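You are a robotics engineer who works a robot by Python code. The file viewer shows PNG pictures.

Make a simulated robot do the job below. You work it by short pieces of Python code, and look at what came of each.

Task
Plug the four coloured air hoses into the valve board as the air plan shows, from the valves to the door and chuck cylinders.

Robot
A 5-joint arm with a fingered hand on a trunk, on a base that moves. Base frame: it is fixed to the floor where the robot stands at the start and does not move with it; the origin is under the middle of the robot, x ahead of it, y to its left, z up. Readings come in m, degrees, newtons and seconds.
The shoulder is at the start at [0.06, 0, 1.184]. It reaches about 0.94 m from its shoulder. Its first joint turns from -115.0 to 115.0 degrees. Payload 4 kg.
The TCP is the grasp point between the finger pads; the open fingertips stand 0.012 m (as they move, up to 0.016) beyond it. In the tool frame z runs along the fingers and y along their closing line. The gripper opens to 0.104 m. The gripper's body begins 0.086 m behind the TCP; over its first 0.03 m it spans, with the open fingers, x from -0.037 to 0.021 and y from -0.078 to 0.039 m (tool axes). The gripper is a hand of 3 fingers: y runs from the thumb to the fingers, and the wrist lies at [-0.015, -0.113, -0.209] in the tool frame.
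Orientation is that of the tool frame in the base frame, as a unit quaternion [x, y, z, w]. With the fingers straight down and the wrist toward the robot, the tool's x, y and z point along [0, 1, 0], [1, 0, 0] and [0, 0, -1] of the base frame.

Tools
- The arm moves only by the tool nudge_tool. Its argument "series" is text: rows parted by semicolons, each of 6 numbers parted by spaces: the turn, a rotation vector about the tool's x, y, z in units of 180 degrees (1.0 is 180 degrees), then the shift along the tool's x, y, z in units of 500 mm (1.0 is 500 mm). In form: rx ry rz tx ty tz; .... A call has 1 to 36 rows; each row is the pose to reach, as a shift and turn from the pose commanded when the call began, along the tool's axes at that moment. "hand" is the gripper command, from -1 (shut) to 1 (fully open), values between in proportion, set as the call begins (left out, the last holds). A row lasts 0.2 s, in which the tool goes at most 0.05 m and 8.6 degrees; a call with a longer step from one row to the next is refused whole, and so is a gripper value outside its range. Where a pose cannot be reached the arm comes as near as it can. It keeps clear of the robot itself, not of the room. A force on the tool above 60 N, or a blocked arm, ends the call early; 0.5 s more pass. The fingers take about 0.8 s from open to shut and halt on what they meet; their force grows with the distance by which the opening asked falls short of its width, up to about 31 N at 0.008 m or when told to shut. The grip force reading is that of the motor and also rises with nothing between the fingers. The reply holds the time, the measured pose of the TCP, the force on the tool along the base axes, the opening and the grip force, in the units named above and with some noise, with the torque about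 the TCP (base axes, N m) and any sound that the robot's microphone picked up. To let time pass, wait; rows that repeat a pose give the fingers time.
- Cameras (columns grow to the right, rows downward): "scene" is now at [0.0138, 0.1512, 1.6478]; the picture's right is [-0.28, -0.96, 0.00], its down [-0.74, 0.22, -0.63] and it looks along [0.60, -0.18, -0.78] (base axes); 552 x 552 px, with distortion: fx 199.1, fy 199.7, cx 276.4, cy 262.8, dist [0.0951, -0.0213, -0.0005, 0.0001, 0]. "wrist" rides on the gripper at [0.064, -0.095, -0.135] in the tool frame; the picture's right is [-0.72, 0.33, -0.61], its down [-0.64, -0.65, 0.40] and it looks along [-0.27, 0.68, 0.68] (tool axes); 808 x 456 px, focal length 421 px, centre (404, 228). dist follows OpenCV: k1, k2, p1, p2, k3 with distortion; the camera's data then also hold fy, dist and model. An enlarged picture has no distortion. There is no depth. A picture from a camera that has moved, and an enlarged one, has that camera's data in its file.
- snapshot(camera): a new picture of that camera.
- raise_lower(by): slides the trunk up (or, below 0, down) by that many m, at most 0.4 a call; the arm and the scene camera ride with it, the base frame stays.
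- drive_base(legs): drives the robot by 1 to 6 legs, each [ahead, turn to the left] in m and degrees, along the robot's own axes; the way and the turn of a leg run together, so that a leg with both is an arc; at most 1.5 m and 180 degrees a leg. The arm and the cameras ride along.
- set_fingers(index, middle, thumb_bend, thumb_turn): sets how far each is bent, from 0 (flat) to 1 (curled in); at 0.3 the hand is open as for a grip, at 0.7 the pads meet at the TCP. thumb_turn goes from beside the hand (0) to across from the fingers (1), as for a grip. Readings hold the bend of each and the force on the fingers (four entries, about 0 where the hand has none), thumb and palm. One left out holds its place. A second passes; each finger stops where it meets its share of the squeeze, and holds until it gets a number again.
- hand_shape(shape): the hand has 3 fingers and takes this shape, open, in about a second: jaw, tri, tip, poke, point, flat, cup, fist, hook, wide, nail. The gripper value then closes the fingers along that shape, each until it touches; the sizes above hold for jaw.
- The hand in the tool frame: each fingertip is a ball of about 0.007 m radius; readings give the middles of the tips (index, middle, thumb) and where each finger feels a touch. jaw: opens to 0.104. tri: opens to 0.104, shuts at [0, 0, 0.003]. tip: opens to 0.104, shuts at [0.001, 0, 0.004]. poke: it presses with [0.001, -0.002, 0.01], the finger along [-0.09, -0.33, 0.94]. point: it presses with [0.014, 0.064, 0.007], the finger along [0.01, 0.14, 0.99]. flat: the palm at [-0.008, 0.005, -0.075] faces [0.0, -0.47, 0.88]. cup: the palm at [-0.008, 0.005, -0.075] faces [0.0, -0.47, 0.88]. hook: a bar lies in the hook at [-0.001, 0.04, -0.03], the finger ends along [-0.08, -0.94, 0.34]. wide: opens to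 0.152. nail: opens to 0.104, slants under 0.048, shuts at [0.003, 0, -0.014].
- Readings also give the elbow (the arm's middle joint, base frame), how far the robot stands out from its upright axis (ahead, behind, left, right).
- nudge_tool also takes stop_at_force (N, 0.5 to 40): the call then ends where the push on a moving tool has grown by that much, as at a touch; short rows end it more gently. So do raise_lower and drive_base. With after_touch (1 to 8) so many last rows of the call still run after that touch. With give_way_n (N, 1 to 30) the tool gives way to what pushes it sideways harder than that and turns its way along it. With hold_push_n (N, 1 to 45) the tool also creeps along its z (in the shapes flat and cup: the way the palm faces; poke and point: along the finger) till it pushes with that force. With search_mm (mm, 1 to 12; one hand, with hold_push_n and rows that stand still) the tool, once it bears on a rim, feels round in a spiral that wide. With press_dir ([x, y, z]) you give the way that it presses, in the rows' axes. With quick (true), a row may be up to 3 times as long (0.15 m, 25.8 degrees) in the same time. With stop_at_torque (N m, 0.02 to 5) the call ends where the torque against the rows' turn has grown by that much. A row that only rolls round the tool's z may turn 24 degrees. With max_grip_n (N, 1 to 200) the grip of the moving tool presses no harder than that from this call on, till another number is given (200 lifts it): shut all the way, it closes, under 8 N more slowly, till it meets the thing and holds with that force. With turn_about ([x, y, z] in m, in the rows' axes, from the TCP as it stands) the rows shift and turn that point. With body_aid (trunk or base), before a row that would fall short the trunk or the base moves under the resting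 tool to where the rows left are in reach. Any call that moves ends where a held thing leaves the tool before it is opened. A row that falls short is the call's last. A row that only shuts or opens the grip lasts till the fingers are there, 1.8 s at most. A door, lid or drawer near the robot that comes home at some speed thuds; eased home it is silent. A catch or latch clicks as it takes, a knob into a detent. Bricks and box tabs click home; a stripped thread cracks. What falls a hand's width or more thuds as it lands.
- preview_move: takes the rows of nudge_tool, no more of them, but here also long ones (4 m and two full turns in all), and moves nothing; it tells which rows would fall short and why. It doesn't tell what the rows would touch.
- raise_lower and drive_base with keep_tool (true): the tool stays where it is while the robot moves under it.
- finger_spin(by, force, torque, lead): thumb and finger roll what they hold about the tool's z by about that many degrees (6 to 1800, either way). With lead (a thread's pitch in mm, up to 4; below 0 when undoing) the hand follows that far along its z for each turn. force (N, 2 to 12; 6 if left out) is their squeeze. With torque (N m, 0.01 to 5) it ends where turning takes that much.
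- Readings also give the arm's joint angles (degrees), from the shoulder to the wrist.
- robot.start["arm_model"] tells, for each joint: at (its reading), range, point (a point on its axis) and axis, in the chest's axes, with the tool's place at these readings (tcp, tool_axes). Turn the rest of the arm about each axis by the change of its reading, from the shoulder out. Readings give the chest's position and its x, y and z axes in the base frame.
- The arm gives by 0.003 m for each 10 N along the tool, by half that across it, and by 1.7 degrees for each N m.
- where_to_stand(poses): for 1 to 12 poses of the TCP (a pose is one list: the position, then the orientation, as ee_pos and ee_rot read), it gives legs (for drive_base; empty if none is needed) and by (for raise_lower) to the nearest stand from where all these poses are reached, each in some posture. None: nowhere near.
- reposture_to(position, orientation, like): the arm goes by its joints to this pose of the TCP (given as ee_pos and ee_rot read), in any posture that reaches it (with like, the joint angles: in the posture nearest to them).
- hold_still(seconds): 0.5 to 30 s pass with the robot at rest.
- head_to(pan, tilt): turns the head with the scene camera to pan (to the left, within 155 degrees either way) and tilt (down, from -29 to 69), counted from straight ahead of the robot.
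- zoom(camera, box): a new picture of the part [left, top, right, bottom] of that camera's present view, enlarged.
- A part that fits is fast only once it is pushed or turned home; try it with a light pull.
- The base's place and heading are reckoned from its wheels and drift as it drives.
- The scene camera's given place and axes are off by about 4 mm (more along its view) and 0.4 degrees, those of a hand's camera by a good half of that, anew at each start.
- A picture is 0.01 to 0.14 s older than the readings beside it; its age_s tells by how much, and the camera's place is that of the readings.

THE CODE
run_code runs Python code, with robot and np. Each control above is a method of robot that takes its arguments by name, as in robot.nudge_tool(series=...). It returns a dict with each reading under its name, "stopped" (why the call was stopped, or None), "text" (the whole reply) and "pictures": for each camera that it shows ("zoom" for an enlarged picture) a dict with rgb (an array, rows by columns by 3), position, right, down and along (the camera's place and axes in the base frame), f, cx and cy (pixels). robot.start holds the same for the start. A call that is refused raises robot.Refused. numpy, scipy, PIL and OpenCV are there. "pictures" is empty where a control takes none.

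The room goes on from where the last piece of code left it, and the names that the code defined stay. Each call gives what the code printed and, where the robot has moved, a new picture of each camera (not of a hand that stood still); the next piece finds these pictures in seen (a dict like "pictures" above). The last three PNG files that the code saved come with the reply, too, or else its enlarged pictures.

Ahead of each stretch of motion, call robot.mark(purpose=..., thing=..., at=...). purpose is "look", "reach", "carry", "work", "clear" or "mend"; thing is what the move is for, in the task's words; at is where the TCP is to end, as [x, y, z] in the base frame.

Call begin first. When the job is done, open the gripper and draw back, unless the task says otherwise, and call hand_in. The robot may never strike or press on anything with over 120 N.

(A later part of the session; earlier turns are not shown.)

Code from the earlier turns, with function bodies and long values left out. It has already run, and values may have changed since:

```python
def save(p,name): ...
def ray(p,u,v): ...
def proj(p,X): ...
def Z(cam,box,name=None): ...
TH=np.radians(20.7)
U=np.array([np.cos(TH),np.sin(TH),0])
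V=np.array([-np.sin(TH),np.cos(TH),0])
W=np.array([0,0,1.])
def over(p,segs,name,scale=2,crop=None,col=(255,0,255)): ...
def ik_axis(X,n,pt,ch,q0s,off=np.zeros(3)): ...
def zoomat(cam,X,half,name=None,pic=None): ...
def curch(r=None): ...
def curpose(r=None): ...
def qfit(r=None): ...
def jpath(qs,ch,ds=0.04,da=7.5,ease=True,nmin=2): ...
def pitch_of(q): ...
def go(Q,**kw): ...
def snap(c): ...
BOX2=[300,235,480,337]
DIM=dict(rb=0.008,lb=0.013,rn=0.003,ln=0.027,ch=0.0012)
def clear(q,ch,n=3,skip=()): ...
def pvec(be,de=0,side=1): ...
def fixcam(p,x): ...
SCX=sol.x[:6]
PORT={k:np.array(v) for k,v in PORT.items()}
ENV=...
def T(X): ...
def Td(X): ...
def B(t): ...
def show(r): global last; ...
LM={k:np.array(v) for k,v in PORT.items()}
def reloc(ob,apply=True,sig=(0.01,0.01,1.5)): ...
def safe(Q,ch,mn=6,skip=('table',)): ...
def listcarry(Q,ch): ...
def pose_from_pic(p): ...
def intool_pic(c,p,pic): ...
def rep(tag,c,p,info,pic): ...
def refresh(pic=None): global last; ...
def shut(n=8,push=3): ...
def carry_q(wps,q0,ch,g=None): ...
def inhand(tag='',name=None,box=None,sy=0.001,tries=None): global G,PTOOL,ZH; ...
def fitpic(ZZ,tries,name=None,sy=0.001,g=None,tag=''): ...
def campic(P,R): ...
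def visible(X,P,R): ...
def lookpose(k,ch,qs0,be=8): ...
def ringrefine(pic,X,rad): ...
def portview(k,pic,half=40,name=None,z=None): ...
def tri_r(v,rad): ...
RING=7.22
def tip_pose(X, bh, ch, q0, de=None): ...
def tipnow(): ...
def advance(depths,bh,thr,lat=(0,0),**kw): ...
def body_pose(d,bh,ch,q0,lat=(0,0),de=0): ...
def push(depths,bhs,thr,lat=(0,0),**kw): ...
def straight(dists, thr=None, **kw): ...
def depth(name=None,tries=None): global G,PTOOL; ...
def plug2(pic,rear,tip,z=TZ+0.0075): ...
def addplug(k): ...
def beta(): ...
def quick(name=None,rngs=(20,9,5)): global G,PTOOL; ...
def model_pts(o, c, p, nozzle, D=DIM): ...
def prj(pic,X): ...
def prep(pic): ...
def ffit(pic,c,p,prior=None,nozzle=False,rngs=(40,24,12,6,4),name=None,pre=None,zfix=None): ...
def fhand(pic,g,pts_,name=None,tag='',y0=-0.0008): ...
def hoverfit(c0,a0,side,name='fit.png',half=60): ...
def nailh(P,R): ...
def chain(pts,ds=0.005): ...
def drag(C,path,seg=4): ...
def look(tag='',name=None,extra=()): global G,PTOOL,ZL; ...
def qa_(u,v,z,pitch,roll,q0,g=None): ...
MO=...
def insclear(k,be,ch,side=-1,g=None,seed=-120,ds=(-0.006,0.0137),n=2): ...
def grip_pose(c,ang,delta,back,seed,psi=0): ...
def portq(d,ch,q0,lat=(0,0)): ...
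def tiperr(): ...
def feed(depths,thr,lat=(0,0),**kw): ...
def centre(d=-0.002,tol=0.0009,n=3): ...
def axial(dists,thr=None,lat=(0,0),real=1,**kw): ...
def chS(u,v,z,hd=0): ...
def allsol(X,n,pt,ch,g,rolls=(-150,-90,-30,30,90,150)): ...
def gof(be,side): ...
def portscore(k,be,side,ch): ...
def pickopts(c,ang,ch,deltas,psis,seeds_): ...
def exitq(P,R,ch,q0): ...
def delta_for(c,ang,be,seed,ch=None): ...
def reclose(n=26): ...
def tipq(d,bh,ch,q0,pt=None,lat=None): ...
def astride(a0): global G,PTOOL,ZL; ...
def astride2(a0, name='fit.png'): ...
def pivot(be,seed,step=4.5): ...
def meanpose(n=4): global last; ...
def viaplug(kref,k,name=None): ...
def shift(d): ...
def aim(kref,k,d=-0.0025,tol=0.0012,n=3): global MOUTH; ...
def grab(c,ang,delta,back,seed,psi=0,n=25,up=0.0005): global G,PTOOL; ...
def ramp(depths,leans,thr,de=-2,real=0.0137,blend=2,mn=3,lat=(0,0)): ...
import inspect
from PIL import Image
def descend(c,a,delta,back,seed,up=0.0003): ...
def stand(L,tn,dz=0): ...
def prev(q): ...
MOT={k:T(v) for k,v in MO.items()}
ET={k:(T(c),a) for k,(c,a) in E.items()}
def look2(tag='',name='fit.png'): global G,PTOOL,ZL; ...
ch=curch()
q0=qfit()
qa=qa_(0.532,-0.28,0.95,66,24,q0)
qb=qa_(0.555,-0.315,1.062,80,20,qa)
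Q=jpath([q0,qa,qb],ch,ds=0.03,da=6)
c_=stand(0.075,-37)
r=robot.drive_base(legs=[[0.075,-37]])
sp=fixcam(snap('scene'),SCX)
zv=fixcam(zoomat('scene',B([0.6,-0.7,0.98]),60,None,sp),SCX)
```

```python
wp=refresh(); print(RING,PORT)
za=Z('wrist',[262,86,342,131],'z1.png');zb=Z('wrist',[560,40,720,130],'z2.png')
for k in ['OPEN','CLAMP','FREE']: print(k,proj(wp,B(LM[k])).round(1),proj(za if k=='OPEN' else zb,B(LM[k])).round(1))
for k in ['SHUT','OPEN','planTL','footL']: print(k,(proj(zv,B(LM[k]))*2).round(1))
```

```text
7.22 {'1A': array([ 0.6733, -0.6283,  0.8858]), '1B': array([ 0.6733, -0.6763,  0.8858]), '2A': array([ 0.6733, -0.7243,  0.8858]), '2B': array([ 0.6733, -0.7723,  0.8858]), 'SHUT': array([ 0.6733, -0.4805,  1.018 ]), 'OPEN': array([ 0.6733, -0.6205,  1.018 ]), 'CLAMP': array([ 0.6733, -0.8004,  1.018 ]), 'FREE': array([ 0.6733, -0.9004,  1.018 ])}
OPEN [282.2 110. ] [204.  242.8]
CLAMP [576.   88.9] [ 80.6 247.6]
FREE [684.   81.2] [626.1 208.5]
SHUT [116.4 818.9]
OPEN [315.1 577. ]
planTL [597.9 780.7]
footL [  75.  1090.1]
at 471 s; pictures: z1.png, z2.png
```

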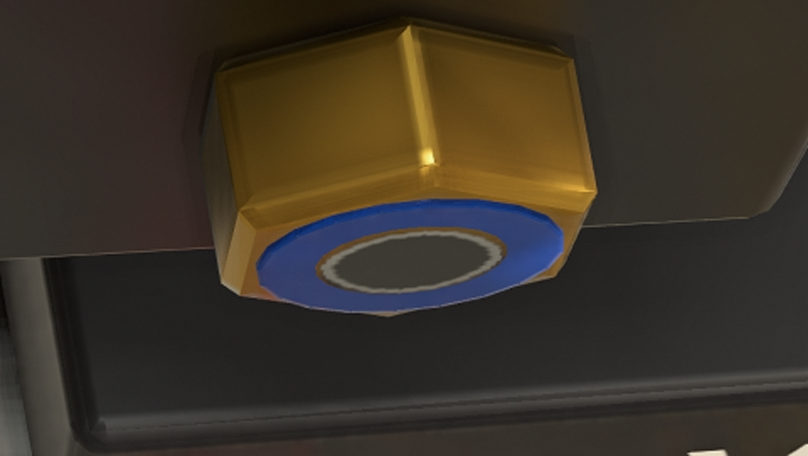

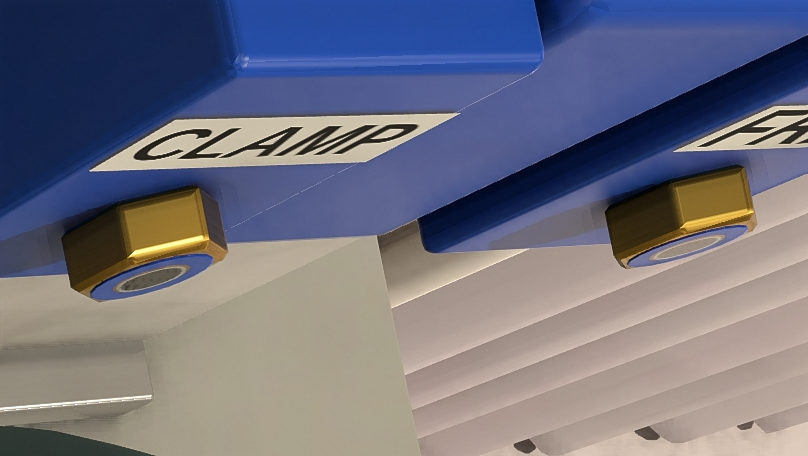

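```python
for k in MOT: LM['w'+k]=MOT[k].copy()
print({k:v.round(4) for k,v in MOT.items()})
reloc([('wOPEN',za,412,261,0.001),('wCLAMP',zb,152,278,0.001),('wFREE',zb,686,246,0.0012),('SHUT',zv,67,402.5,0.002),('OPEN',zv,167,285,0.002),('planTL',zv,305,387.5,0.002),('footL',zv,42.5,536,0.003)],sig=(0.02,0.02,3))
MO={k:B(v) for k,v in MOT.items()};E={k:(B(c),a) for k,(c,a) in ET.items()}
print('chest',T(curch()[1]),'TH',np.degrees(TH))
for k in ['1A','1B','2A','2B']:
    cg=MO[k]-0.0137*U;zz=zoomat('wrist',cg,40,None,wp)
    c,p,info=ffit(zz,cg,U,prior=lambda c,p:np.r_[(c-cg)[2]/0.0005,Td(p)[1:]/0.02]);print(k,(Td(c-cg)*1000).round(1),info)
```

```text
{'2B': array([ 0.6719, -0.7747,  0.8858]), '2A': array([ 0.6716, -0.7264,  0.8859]), '1B': array([ 0.6716, -0.6784,  0.8859]), '1A': array([ 0.6716, -0.6306,  0.886 ]), 'SHUT': array([ 0.6717, -0.4827,  1.0181]), 'OPEN': array([ 0.6717, -0.6227,  1.0181]), 'CLAMP': array([ 0.6717, -0.8026,  1.0181]), 'FREE': array([ 0.6717, -0.9026,  1.0181])}
shift mm/deg [ 2.01 -2.85 -0.56] resid mm [('wOPEN', 2.1), ('wCLAMP', 1.3), ('wFREE', 1.7), ('SHUT', 2.4), ('OPEN', 4.0), ('planTL', 2.9), ('footL', 0.6)]
chest [ 0.1431 -0.4181  1.3295] TH 21.430311385425497
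1A [ 1.1  1.6 -0.1] (104, 120, 0.42)
1B [ 0.7  1.3 -0.2] (121, 127, 0.44)
2A [ 0.5  1.2 -0.1] (80, 118, 0.75)
2B [ 0.3  1.7 -0.1] (65, 94, 0.74)
at 471 s; pictures: 949_zoom.png, 950_zoom.png, 951_zoom.png
```

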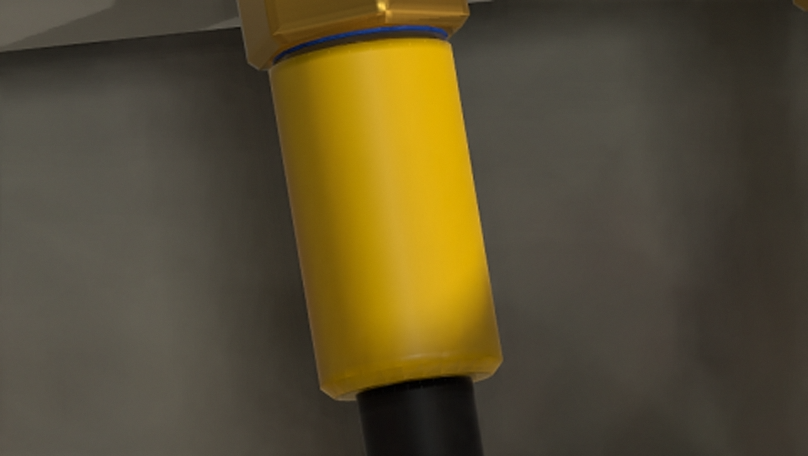

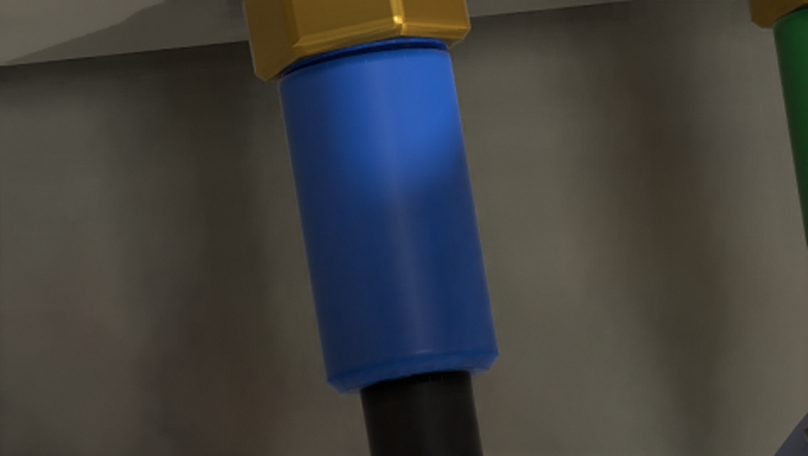

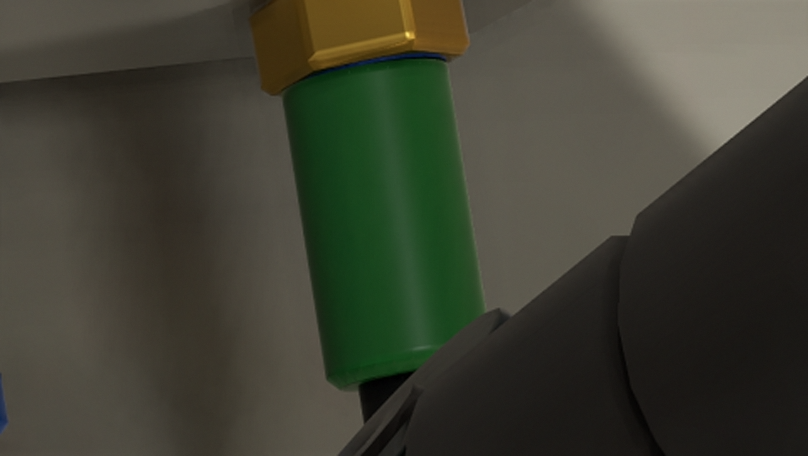

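```python
MOUTH=MO['FREE'].copy();LAT=(0,0);meanpose();ch=curch();q0=qfit()
FP=ENV.pop('FREEport')
for bh in (-3,0,3,6):
    qe=tipq(-0.008,bh,ch,np.array([16,60,50,70,45.]));print(bh,qe.round(1),'pitch %.0f'%pitch_of(qe),clear(qe,ch,3))
ENV['FREEport']=FP
qe=tipq(-0.009,1,ch,np.array([16,60,50,70,45.]))
qm=qa_(0.618,-0.76,1.058,84,28,q0);qn=qa_(0.630,-0.865,1.040,87,38,qm)
Q=jpath([q0,qm,qn,qe],ch,ds=0.028,da=6);listcarry(Q,ch)
```

```text
-3 [18.7 70.6 52.4 58.5 37.2] pitch 91 [(19, 'palm', 'plan'), (36, 'fingers', 'CLAMPblk'), (40, 'palm', 'CLAMPblk')]
0 [18.7 67.2 59.5 51.1 39. ] pitch 88 [(13, 'palm', 'plan'), (37, 'ring', 'plan'), (39, 'fingers', 'CLAMPblk')]
3 [18.7 64.4 65.6 44.1 40.7] pitch 84 [(9, 'palm', 'plan'), (35, 'ring', 'plan'), (40, 'fingers', 'CLAMPblk')]
6 [18.7 62.1 70.9 37.4 42.3] pitch 80 [(6, 'palm', 'plan'), (31, 'ring', 'plan'), (40, 'fingers', 'CLAMPblk')]
[  0.  35. 118.  17.  20.] plug [ 0.586 -0.645  1.064] dir 40 el -3 tip u 0.607 [(63, 'fingers', 'plan'), (69, 'fingers', 'OPENblk')]
[  2.  36. 115.  20.  22.] plug [ 0.593 -0.665  1.063] dir 37 el -3 tip u 0.615 [(66, 'fingers', 'plan'), (72, 'palm', 'plan')]
[  4.  39. 110.  23.  23.] plug [ 0.601 -0.691  1.062] dir 34 el -4 tip u 0.624 [(63, 'fingers', 'CLAMPblk'), (65, 'palm', 'CLAMPblk')]
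[  6.  41. 105.  27.  25.] plug [ 0.608 -0.717  1.061] dir 30 el -4 tip u 0.632 [(45, 'fingers', 'CLAMPblk'), (49, 'palm', 'CLAMPblk')]
[  8.  44. 100.  30.  27.] plug [ 0.615 -0.744  1.059] dir 26 el -4 tip u 0.639 [(40, 'fingers', 'CLAMPblk'), (42, 'fingers', 'CLAMPport')]
[10. 47. 94. 33. 29.] plug [ 0.62  -0.771  1.057] dir 22 el -4 tip u 0.645 [(38, 'fingers', 'CLAMPblk'), (39, 'fingers', 'CLAMPport')]
[12. 50. 88. 37. 32.] plug [ 0.624 -0.798  1.054] dir 17 el -4 tip u 0.650 [(37, 'palm', 'CLAMPblk'), (38, 'fingers', 'CLAMPblk')]
[14. 53. 82. 41. 35.] plug [ 0.626 -0.825  1.05 ] dir 12 el -5 tip u 0.653 [(35, 'palm', 'plan'), (36, 'palm', 'CLAMPblk')]
[16. 57. 76. 44. 37.] plug [ 0.629 -0.852  1.044] dir 8 el -5 tip u 0.656 [(27, 'palm', 'plan'), (33, 'fingers', 'FREEport')]
[17. 61. 70. 46. 39.] plug [ 0.632 -0.877  1.035] dir 5 el -5 tip u 0.659 [(18, 'palm', 'plan'), (32, 'fingers', 'FREEport')]
[18. 64. 65. 48. 39.] plug [ 0.634 -0.895  1.026] dir 4 el -5 tip u 0.661 [(12, 'palm', 'plan'), (34, 'fingers', 'FREEport')]
[19. 66. 62. 49. 39.] plug [ 0.635 -0.904  1.02 ] dir 3 el -4 tip u 0.663 [(11, 'palm', 'plan'), (34, 'fingers', 'FREEport')]
at 471 s; pictures: none, as the robot has not moved
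```

```python
qn=qa_(0.633,-0.878,1.034,90,38,qm)
Q=jpath([q0,qm,qn],ch,ds=0.028,da=6)
if safe(Q,ch,15):
    r=go(Q);look2('near FREE')
    sp=fixcam(snap('scene'),SCX);zv=fixcam(zoomat('scene',B([0.6,-0.8,1.0]),42,None,sp),SCX);Image.fromarray(zv['rgb']).resize((1104,1104),Image.LANCZOS).save('z.png')
```

```text
rows 11 least clearance (21, 'palm', 'plan') at row 10
t 474.0 stop: None | TCP(T) [ 0.6267 -0.8737  1.0202] F(T) [ 0.6 -0.1 -0.7] meanF None q [17.5 63.9 64.3 51.7 37.9] open 0.0074 grip 24.6 ff [23.1, 0.0, 0.0, 0.0, 21.8, 0.1] bend [0.75, 1.0, 0.5, 1.0] tips [[0.0027, 0.0095, -0.014], [-0.0087, -0.0024, -0.0586], [0.0028, -0.0135, -0.0154]]
   EXTRA: {'touch': [[0.0015, 0.0049, -0.0112], None, [0.0026, -0.0073, -0.0143]]}
near FREE T [ 0.6317 -0.8781  1.0289] dir 7.1 elev -11.3 | tool mm [  4.7  -0.3 -10.8] beta 10.8 delta 4.5 (93, 124, 0.53)
at 474 s; pictures: scene, wrist, fit.png, z.png
```

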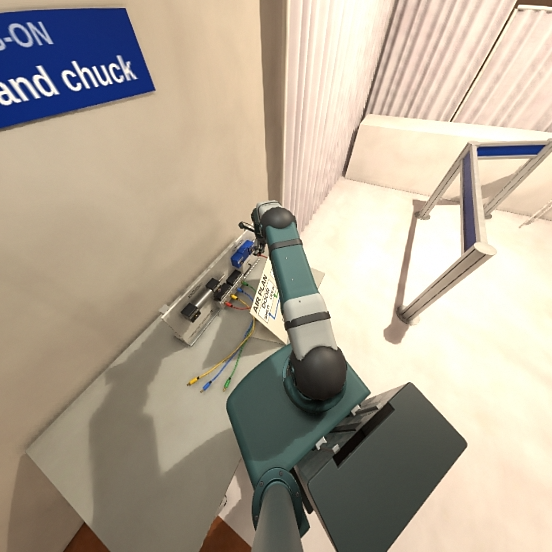

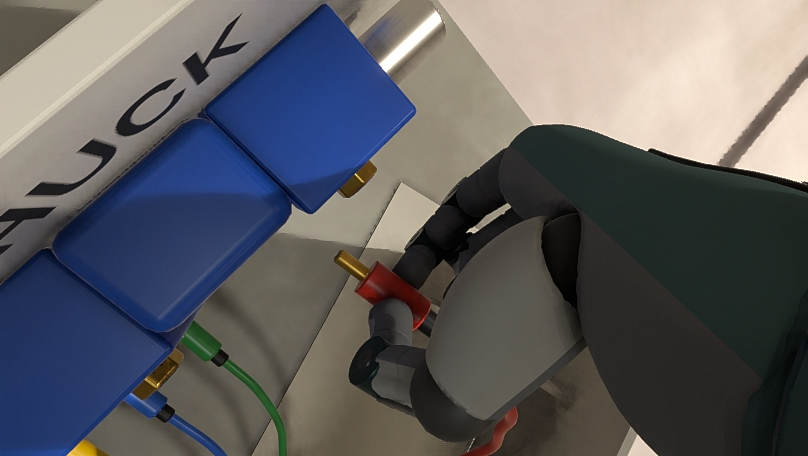

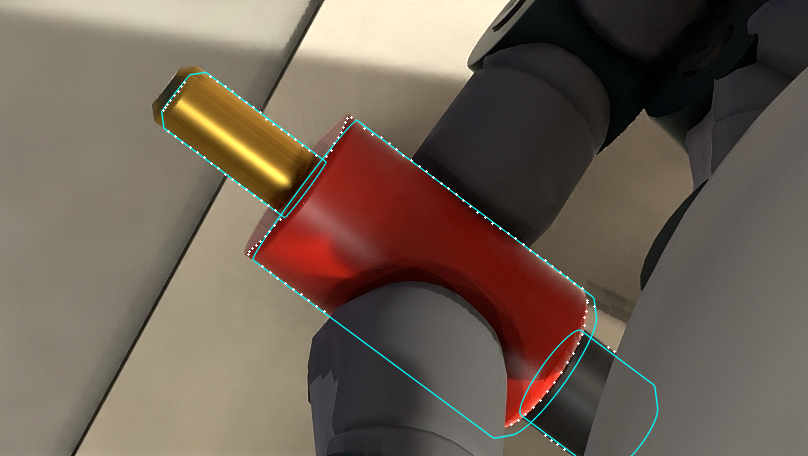

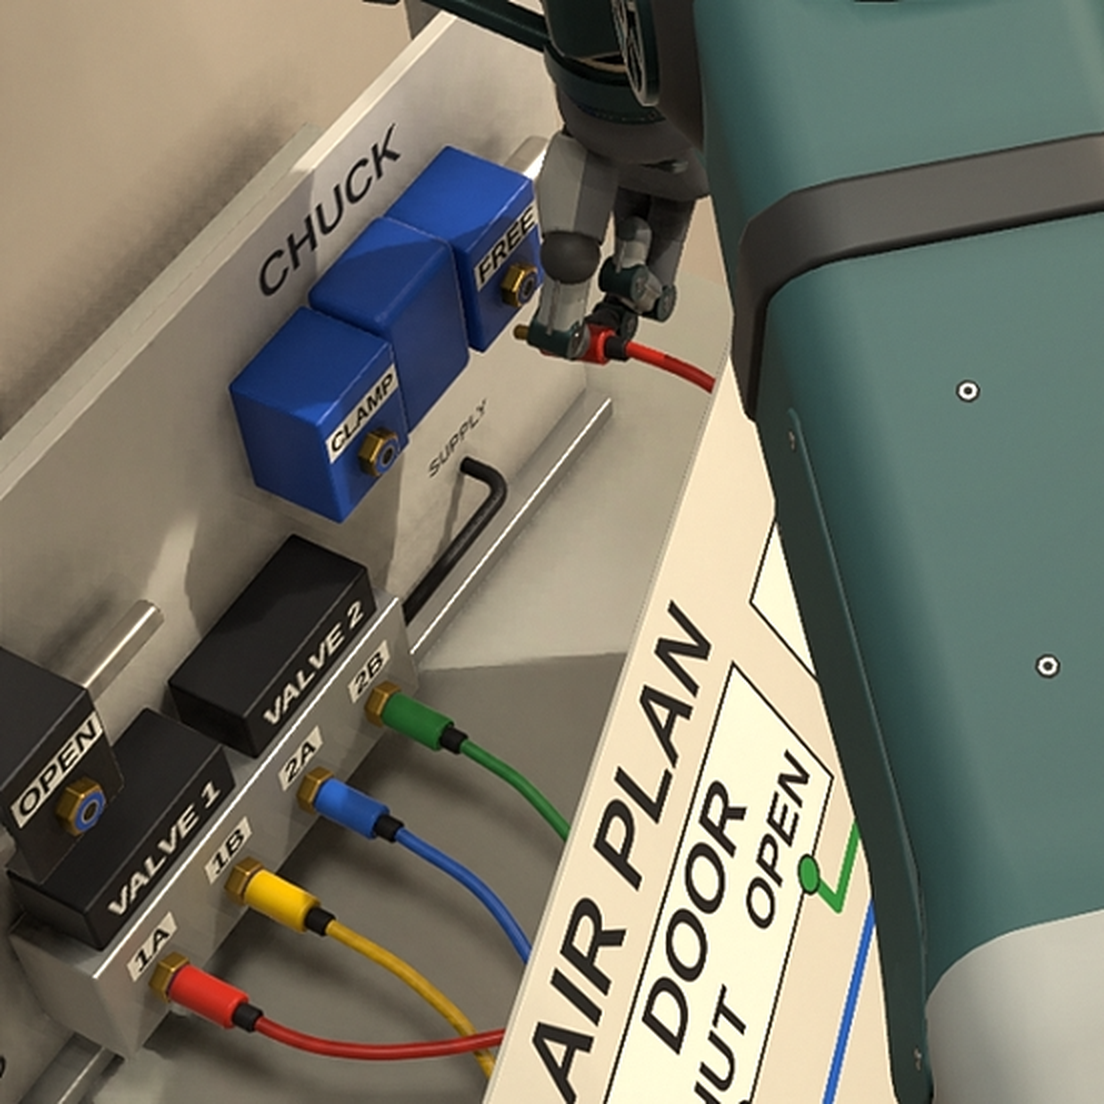

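```python
G=np.array([0.0058,-0.0013,-0.0122]);PTOOL=pvec(6,2.4,1)
P,R=meanpose();X=(tipnow()+MOUTH)/2-0.012*U
zs=fixcam(zoomat('scene',X,9,None,sp),SCX);zw=zoomat('wrist',X,150,None,refresh())
def mark_(pic,name,scale,pts,extra=()):
    segs=[[x] for x in pts]+list(extra);over(pic,segs,name,scale=scale,col=(0,255,255))
P,R=meanpose();c=P+R@G;p=R@PTOOL
mark_(zs,'z1.png',2,[tipnow(),MOUTH,c-0.0215*p]);mark_(zw,'z2.png',1,[tipnow(),MOUTH,c-0.0215*p])
print(DIM,proj(zs,tipnow())*2,proj(zs,MOUTH)*2,proj(zw,tipnow()),proj(zw,MOUTH))
```

```text
{'rb': 0.0075, 'lb': 0.0135, 'rn': 0.003, 'ln': 0.0275, 'ch': 0.001, 'rc': np.float64(0.004516430771903161), 'lc': np.float64(0.022845807973078773), 'cc': np.float64(0.001315323402913504)} [472.2462 573.4072] [507.4932 478.7022] [312.8714 271.018 ] [378.2628  76.5611]
at 474 s; pictures: z1.png, z2.png
```

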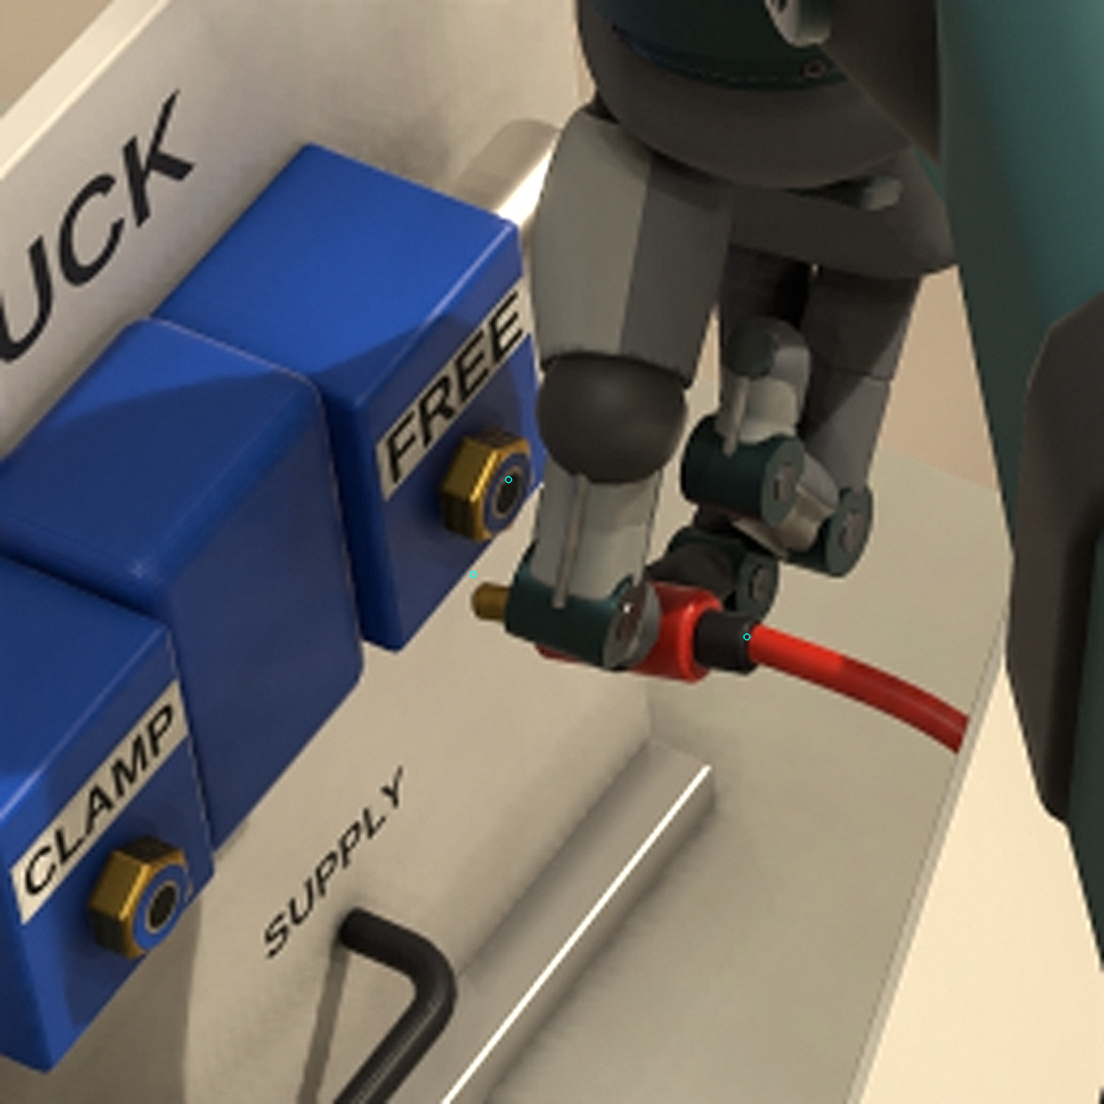

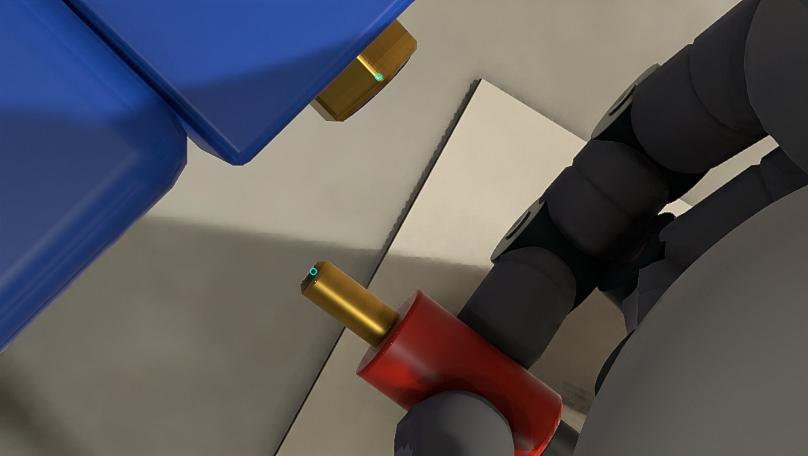

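```python
def shiftpic(pic,X,px):
    # turn the picture's centre so that the known point X falls on pixel px
    d=np.array(px)-proj(pic,X);return dict(pic,cx=pic['cx']+d[0],cy=pic['cy']+d[1])
def fit2(zs_,obs,name='fit.png',w=0.0004):
    # obs: list of (s along the plug, px, py) in the scene zoom
    global G,PTOOL,ZL
    ZL=Z('wrist',BOX2);P,R=pose_from_pic(ZL);Pm,Rm=meanpose();pre=prep(ZL);rs=[(s,)+tuple(ray(zs_,a,b)) for s,a,b in obs]
    def pr(c,p):
        cm=Pm+Rm@(R.T@(c-P));pm=Rm@(R.T@p);out=[((R.T@(c-0.002*p-P))[1]+0.0012)/0.0012]
        for s,o,d in rs: out+=list((np.eye(3)-np.outer(d,d))@(cm+s*pm-o)/w)
        return np.array(out)
    for db in (0,5):
        pt=pvec(beta()+db,np.degrees(np.arcsin(PTOOL[1])),1);c,p,info=ffit(ZL,P+R@G,R@pt,prior=pr,nozzle=True,pre=pre,name=name if db==0 else None)
        o=rep('two views',c,p,info,ZL);print(pr(c,p).round(1))
        if db==0: keep=o
    G,PTOOL=keep
zs2=shiftpic(zs,MOUTH,(507/2-0.25,492/2-0.25))
fit2(zs2,[(0.0275,477/2,600/2),(-0.0228,751/2,641/2)]);tiperr()
```

```text
two views T [ 0.6325 -0.878   1.0303] dir 6.9 elev -11.5 | tool mm [  5.4  -1.3 -12.1] beta 10.8 delta 4.8 (84, 114, 0.72)
[-0.2  0.1  0.4 -0.1 -0.4 -0.7  0.1]
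two views T [ 0.6325 -0.878   1.0303] dir 6.9 elev -11.5 | tool mm [  5.4  -1.3 -12.1] beta 10.8 delta 4.8 (84, 114, 0.73)
[-0.2  0.1  0.4 -0.1 -0.4 -0.7  0.1]
tip - mouth (mm) [-12.4  27.8   6.6]
at 474 s; pictures: fit.png
```

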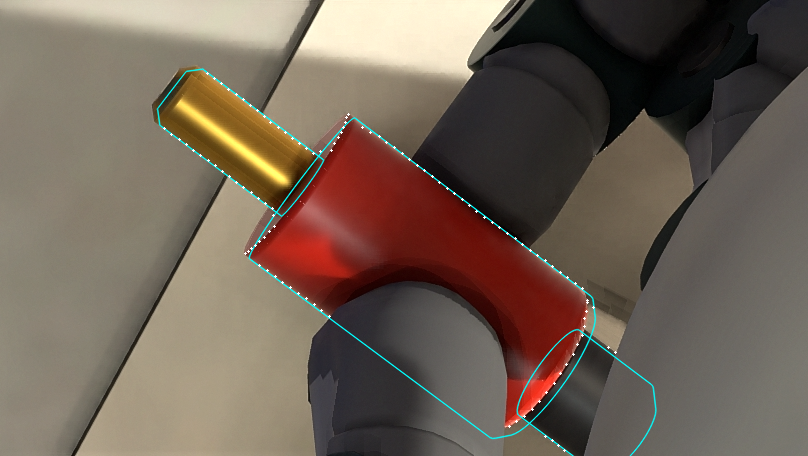

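```python
tip=G+0.0275*PTOOL;PTOOL=pvec(8.5,3.6,1);G=tip-0.0275*PTOOL
meanpose();ch=curch();q0=qfit();FP=ENV.pop('FREEport')
qe=tipq(-0.004,5.5,ch,q0);qm=tipq(-0.0075,3,ch,q0,lat=(0.008,0.002))
Q=np.vstack([jpath([q0,qm,qe],ch,ds=0.010,da=3),qe]);listcarry(Q,ch)
if safe(Q,ch,8):
    r=go(Q,stop_at_force=4)
    P,R=meanpose();X=MOUTH-0.014*U
    zs=fixcam(zoomat('scene',X,9,None,sp),SCX);zw=zoomat('wrist',MOUTH-0.006*U,80,None,refresh());P,R=meanpose();c=P+R@G;p=R@PTOOL
    mark_(zs,'z1.png',2,[tipnow(),MOUTH,c-0.0228*p]);mark_(zw,'z2.png',1,[tipnow(),MOUTH]);tiperr()
    print(proj(zs,tipnow())*2,proj(zs,MOUTH)*2,proj(zs,c-0.0228*p)*2,proj(zw,tipnow()),proj(zw,MOUTH))
```

```text
[17. 64. 65. 50. 38.] plug [ 0.633 -0.88   1.028] dir 6 el -8 tip u 0.660 [(19, 'palm', 'plan'), (30, 'palm', 'CLAMPblk')]
[18. 63. 66. 48. 39.] plug [ 0.634 -0.885  1.026] dir 5 el -7 tip u 0.661 [(17, 'palm', 'plan'), (32, 'palm', 'CLAMPblk')]
[18. 63. 68. 45. 40.] plug [ 0.635 -0.891  1.024] dir 4 el -6 tip u 0.662 [(14, 'palm', 'plan'), (34, 'palm', 'CLAMPblk')]
[18. 62. 69. 41. 40.] plug [ 0.637 -0.897  1.022] dir 3 el -4 tip u 0.665 [(12, 'palm', 'plan'), (37, 'fingers', 'CLAMPblk')]
[18. 62. 70. 39. 41.] plug [ 0.639 -0.901  1.02 ] dir 2 el -3 tip u 0.667 [(12, 'palm', 'plan'), (36, 'fingers', 'CLAMPblk')]
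[18. 62. 70. 38. 41.] plug [ 0.64  -0.903  1.019] dir 1 el -3 tip u 0.668 [(11, 'palm', 'plan'), (35, 'fingers', 'CLAMPblk')]
[18. 62. 70. 38. 41.] plug [ 0.64  -0.903  1.019] dir 1 el -3 tip u 0.668 [(11, 'palm', 'plan'), (35, 'fingers', 'CLAMPblk')]
rows 7 least clearance (11, 'palm', 'plan') at row 5
t 476.3 stop: None | TCP(T) [ 0.6377 -0.899   1.0096] F(T) [-0.1  0.   0.5] meanF None q [18.3 62.4 69.6 38.3 41.1] open 0.0077 grip 24.9 ff [23.3, 0.0, 0.0, 0.0, 21.5, 0.0] bend [0.75, 1.0, 0.5, 1.0] tips [[0.004, 0.0105, -0.0141], [-0.0087, -0.0024, -0.0586], [0.0028, -0.0135, -0.0154]]
   EXTRA: {'touch': [[0.0011, 0.0045, -0.0115], None, [0.003, -0.0093, -0.0146]]}
tip - mouth (mm) [-3.7  0.9  1.1]
[493.6748 527.4947] [478.1649 520.9245] [761.1819 617.411 ] [375.065  217.8226] [343.0549 178.441 ]
at 476 s; pictures: scene, wrist, z1.png, z2.png
```

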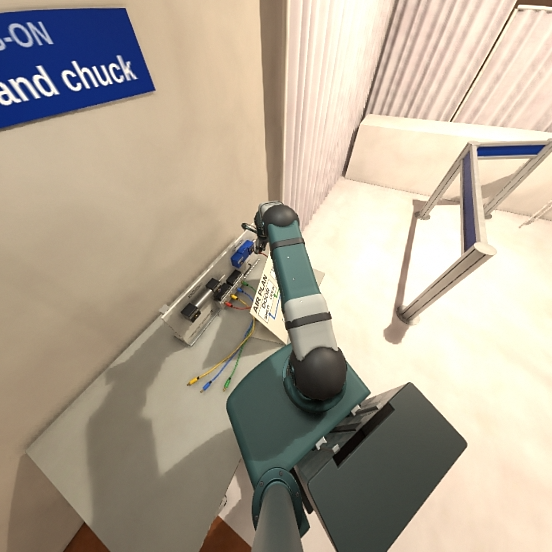

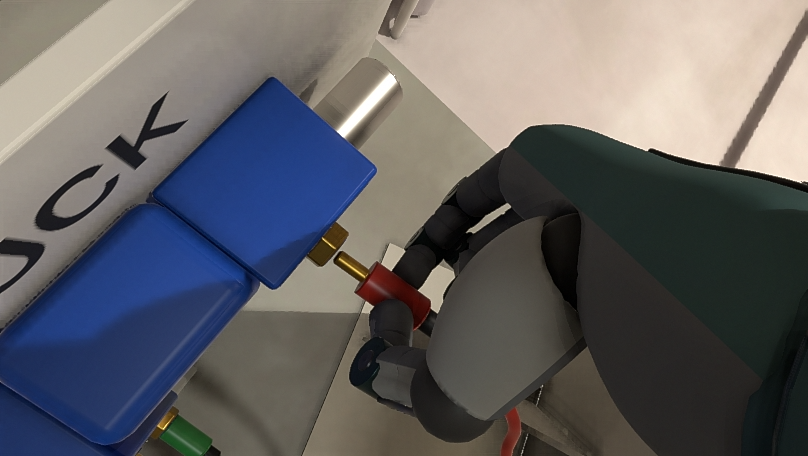

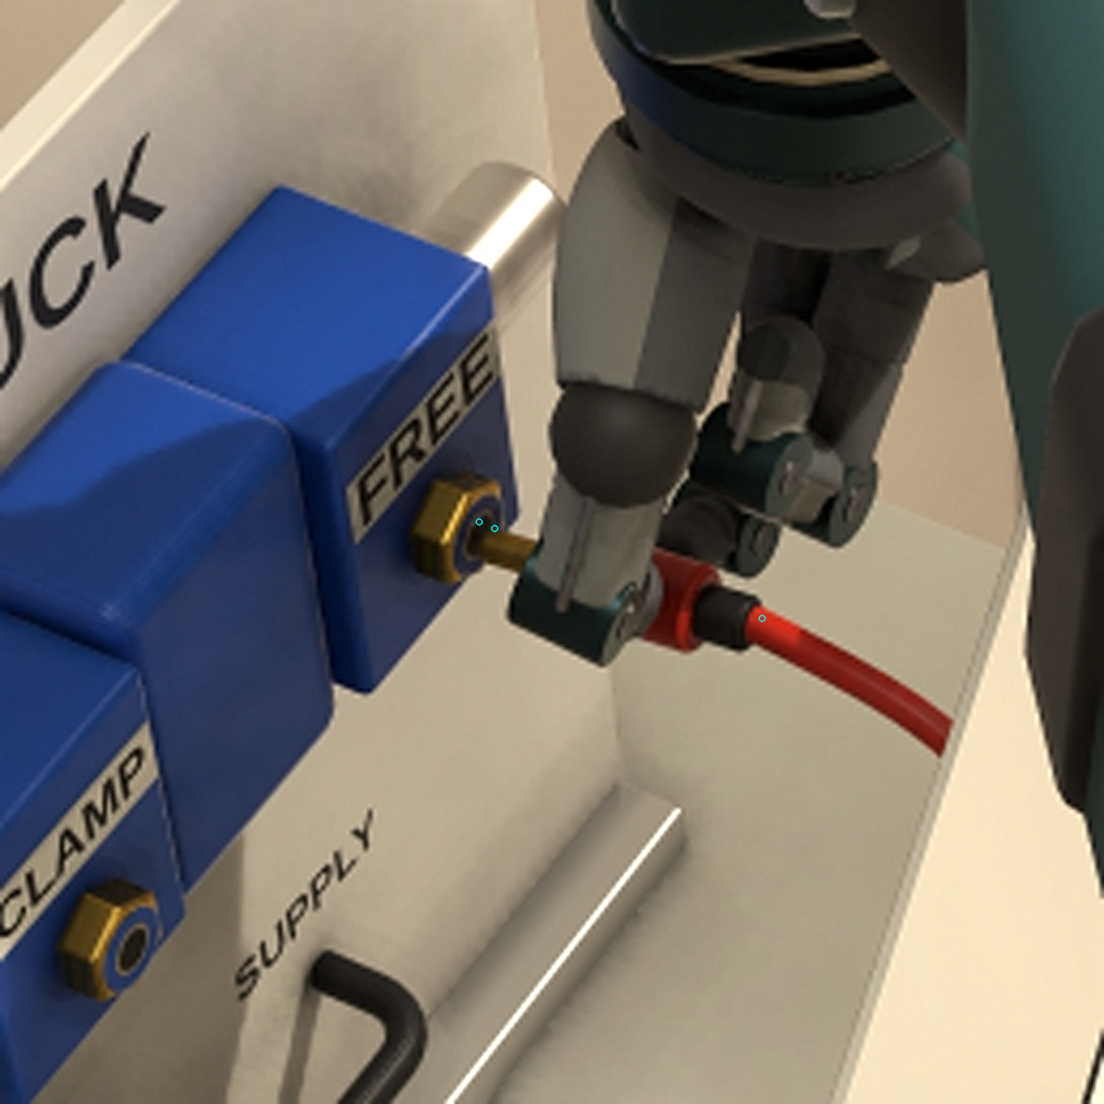

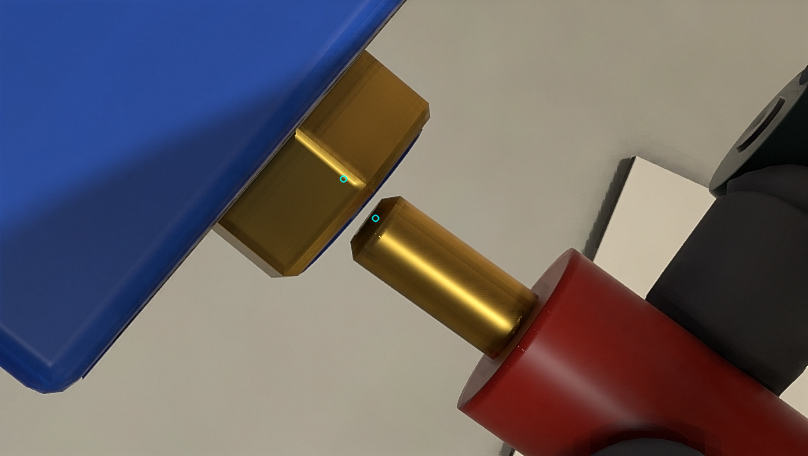

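```python
def offs(views):
    A=[];b=[]
    for pic,sc,m,t,wgt in views:
        J=np.array([(proj(pic,MOUTH+0.001*d)-proj(pic,MOUTH))*sc for d in (U,V,W)]).T;A.append(J*wgt);b.append((np.array(t)-np.array(m))*wgt);print(J.round(1).tolist())
    x,res_,_,_=np.linalg.lstsq(np.vstack(A),np.concatenate(b),rcond=None);print('tip - mouth (u,v,z) mm',x.round(2),'resid',res_);return x*1e-3
e=offs([(zw,1,(364.5,197.5),(371,221),1/2.),(zs,2,(478,534),(482,543),1/2.5)])
im=zs['rgb'][235:305,200:290];Image.fromarray(im).resize((1080,840),Image.BICUBIC).save('z1.png')
```

```text
[[-10.2, -8.4, 1.7], [-8.3, 10.2, -0.7]]
[[-5.2, -3.3, -0.6], [-2.1, 3.9, -4.2]]
tip - mouth (u,v,z) mm [-1.53  1.04 -0.37] resid [0.1022]
at 476 s; pictures: z1.png
```

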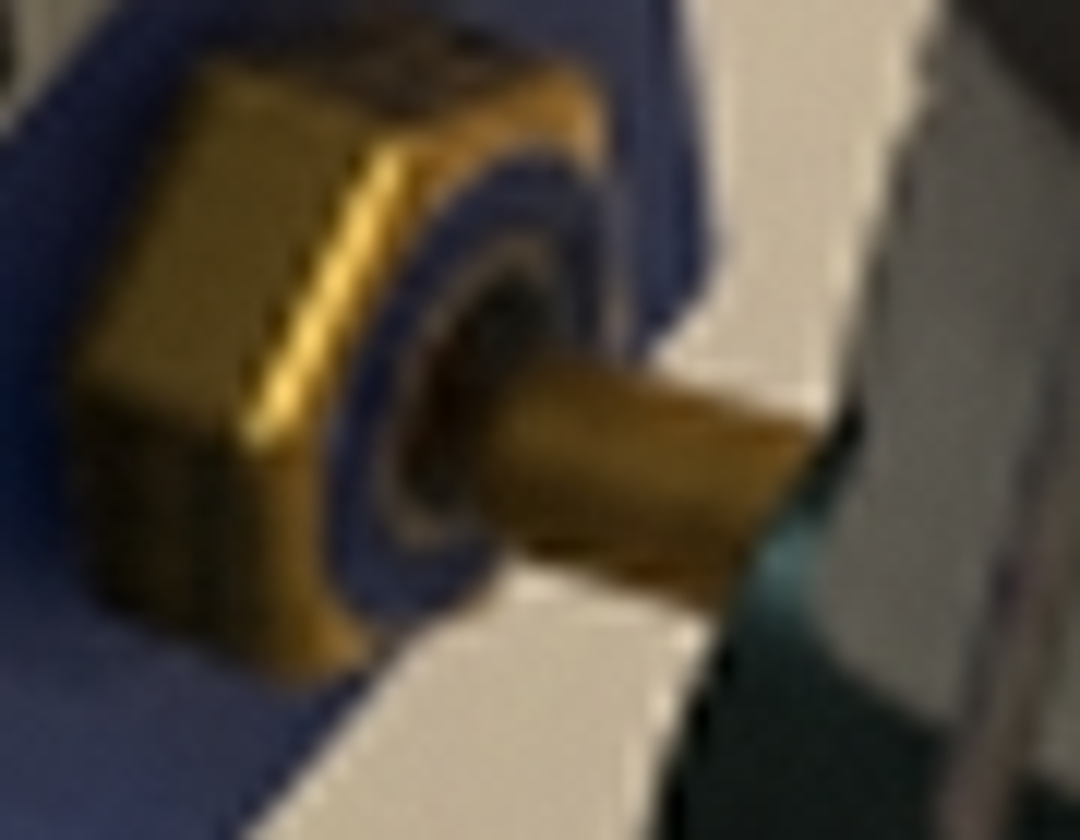

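```python
P,R=meanpose();e=np.array([-0.0015,0.00105,-0.0003]);MOUTH=tipnow()-(e[0]*U+e[1]*V+e[2]*W);print((Td(MOUTH-MO['FREE'])*1000).round(1))
robot.mark(purpose='work',thing='red hose plug into the chuck port FREE',at=(P+0.015*U).tolist())
ch=curch();q=qfit();Q=[]
for d in [0.0003,0.0008,0.002,0.0035,0.005,0.0065,0.008]:
    q=ik_axis(P+R@G+d*U-0.0012*V+0.0003*W,R@PTOOL,PTOOL,ch,[q],off=G)[0];Q.append(q)
if safe(Q,ch,8):
    r=go(np.array(Q),stop_at_force=4)
    meanpose();tiperr();zw=zoomat('wrist',MOUTH-0.010*U,80,'z2.png',refresh());zs=fixcam(zoomat('scene',MOUTH-0.014*U,9,None,sp),SCX);mark_(zs,'z1.png',2,[])
```

```text
[-2.2 -0.1  1.4]
rows 7 least clearance (12, 'palm', 'plan') at row 0
t 478.0 stop: None | TCP(T) [ 0.6433 -0.901   1.01  ] F(T) [-2.9 -0.7 -1. ] meanF None q [18.  63.2 67.7 39.4 41.6] open 0.008 grip 25.1 ff [22.0, 0.1, 0.0, 0.0, 20.9, 0.1] bend [0.75, 1.0, 0.5, 1.0] tips [[0.004, 0.0105, -0.0141], [-0.0087, -0.0024, -0.0586], [0.0018, -0.0135, -0.0151]]
   EXTRA: {'touch': [[0.0026, 0.0046, -0.0104], None, [0.0022, -0.0091, -0.0136]]}
tip - mouth (mm) [ 6.4 -0.3  0.6]
at 478 s; pictures: scene, wrist, z2.png, z1.png
```

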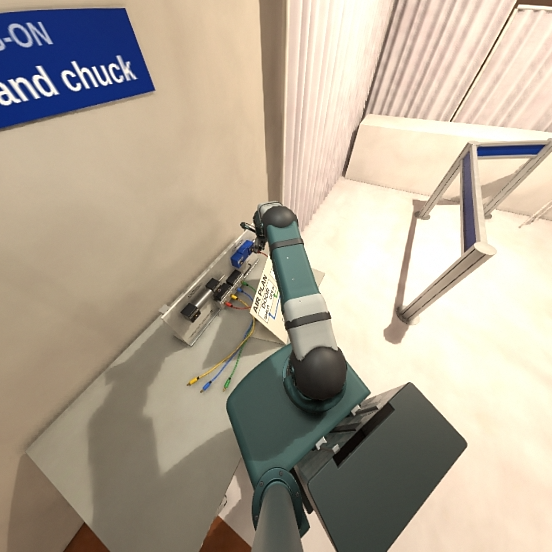

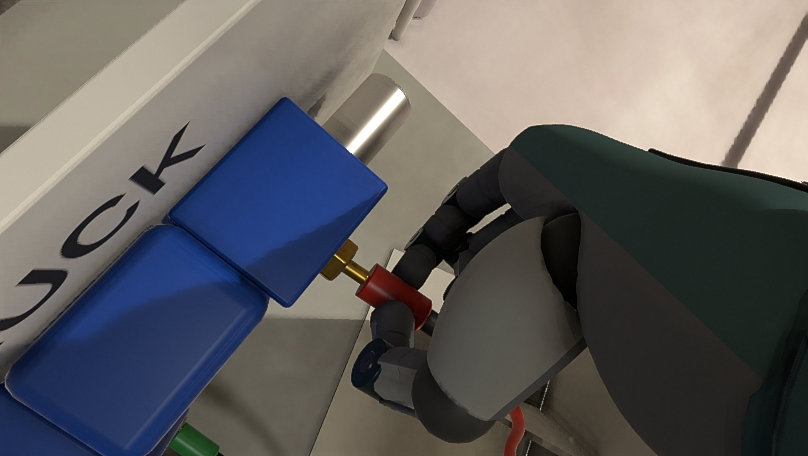

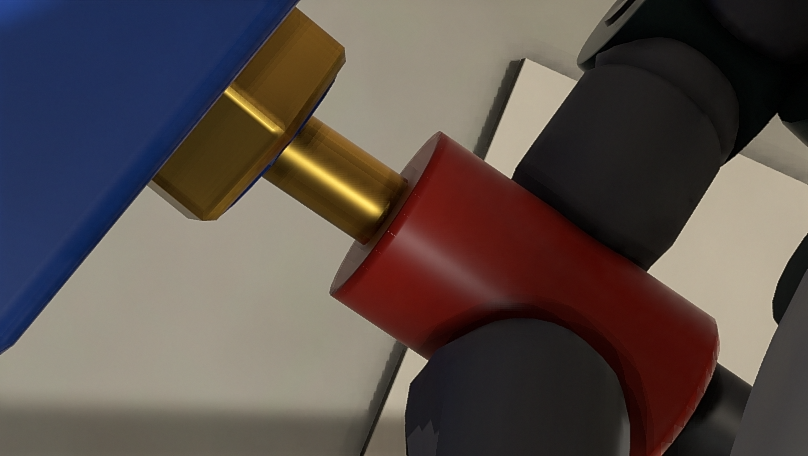

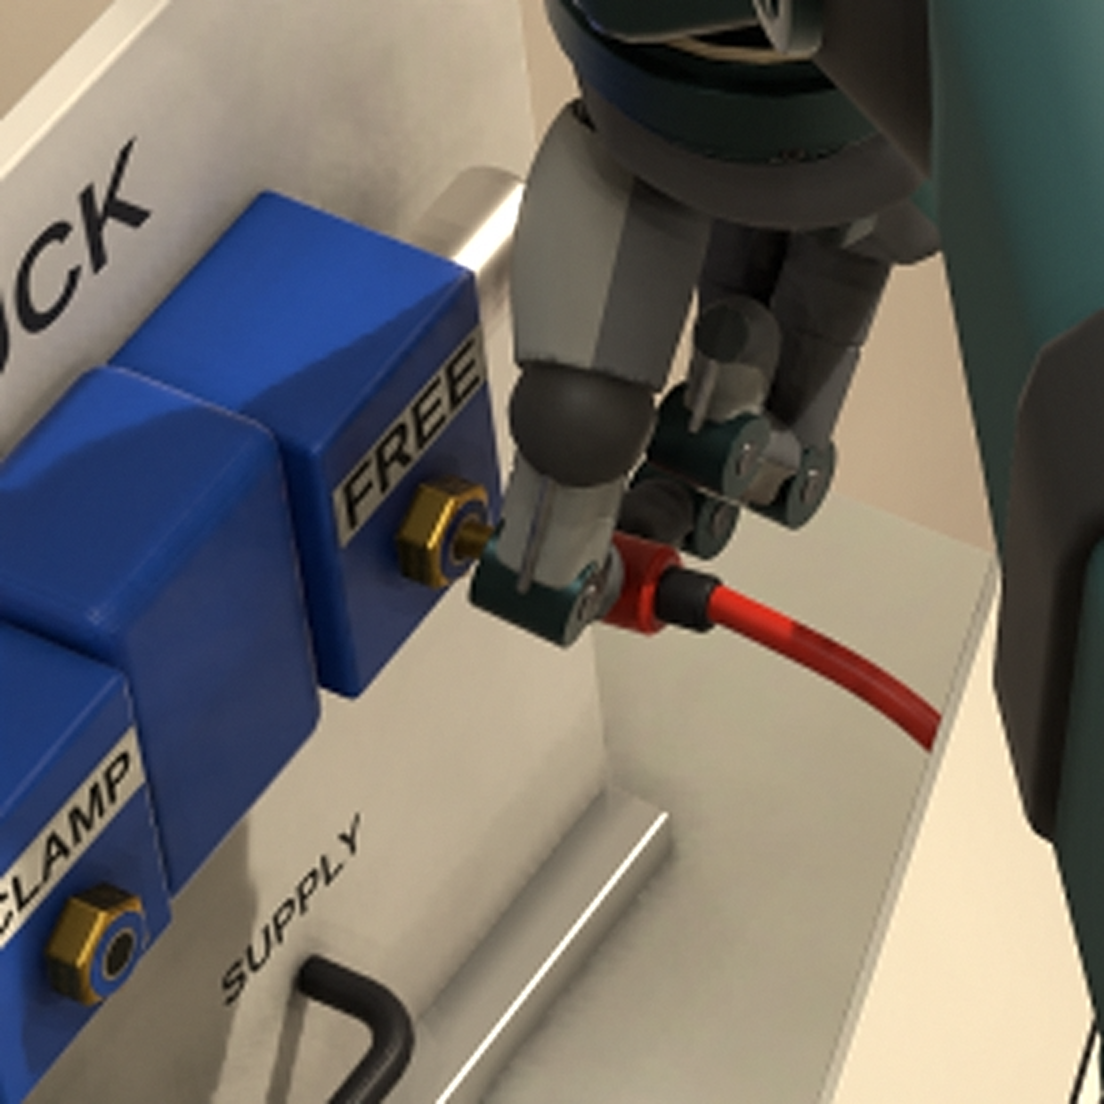

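```python
look2('in');meanpose();tiperr();P,R=curpose();print('hand lean',np.degrees(np.arctan2((R.T@U)[2],(R.T@U)[0])),'skew',np.degrees(np.arcsin((R.T@U)[1])))
for d,b,de in [(0.007,6.5,1),(0.009,7,-1),(0.0137,7,-1),(0.018,7,-1)]:
    q=body_pose(d,b,curch(),qfit(),de=de);print(d,b,de,clear(q,curch(),3))
```

```text
in T [ 0.6473 -0.9038  1.0215] dir 4.1 elev -6.8 | tool mm [  4.   -0.8 -11.1] beta 13.3 delta 3.5 (83, 104, 0.59)
tip - mouth (mm) [ 5.   0.9 -1.3]
hand lean 5.346071470361337 skew 3.666267709016625
0.007 6.5 1 [(19, 'palm', 'plan'), (27, 'fingers', 'CLAMPblk'), (34, 'palm', 'CLAMPblk')]
0.009 7 -1 [(19, 'palm', 'plan'), (24, 'fingers', 'CLAMPblk'), (34, 'palm', 'CLAMPblk')]
0.0137 7 -1 [(19, 'fingers', 'CLAMPblk'), (24, 'palm', 'plan'), (31, 'palm', 'CLAMPblk')]
0.018 7 -1 [(15, 'fingers', 'CLAMPblk'), (28, 'palm', 'CLAMPblk'), (28, 'palm', 'plan')]
at 478 s; pictures: fit.png
```

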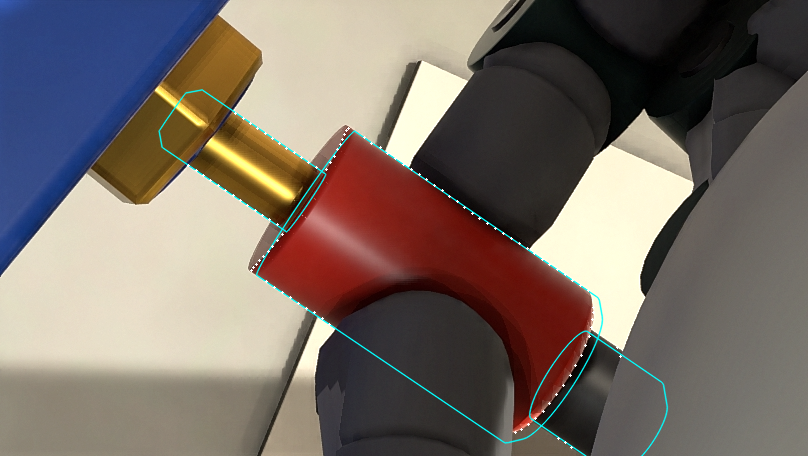

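```python
src=inspect.getsource(model_pts)
src=src.replace("""    arc(D['rb'],D['lb'],-78,78,26,0) if behind else arc(D['rb'],D['lb'],102,258,26,0)
""","""    n0=len(N);arc(D['rb'],D['lb'],-75,75,26,0)
    for i in range(n0,len(N)): N[i]=p
""")
open('mp.py','w').write(src);exec(compile(src,'mp.py','exec'))
G=np.array([0.0050,-0.0012,-0.0122]);PTOOL=pvec(7,0.5,1)
look2('in');meanpose();tiperr()
```

```text
in T [ 0.648  -0.9037  1.0218] dir 4.1 elev -6.3 | tool mm [  4.8  -1.  -11.2] beta 12.8 delta 3.2 (83, 108, 0.61)
tip - mouth (mm) [ 5.8  1.  -0.8]
at 478 s; pictures: fit.png
```

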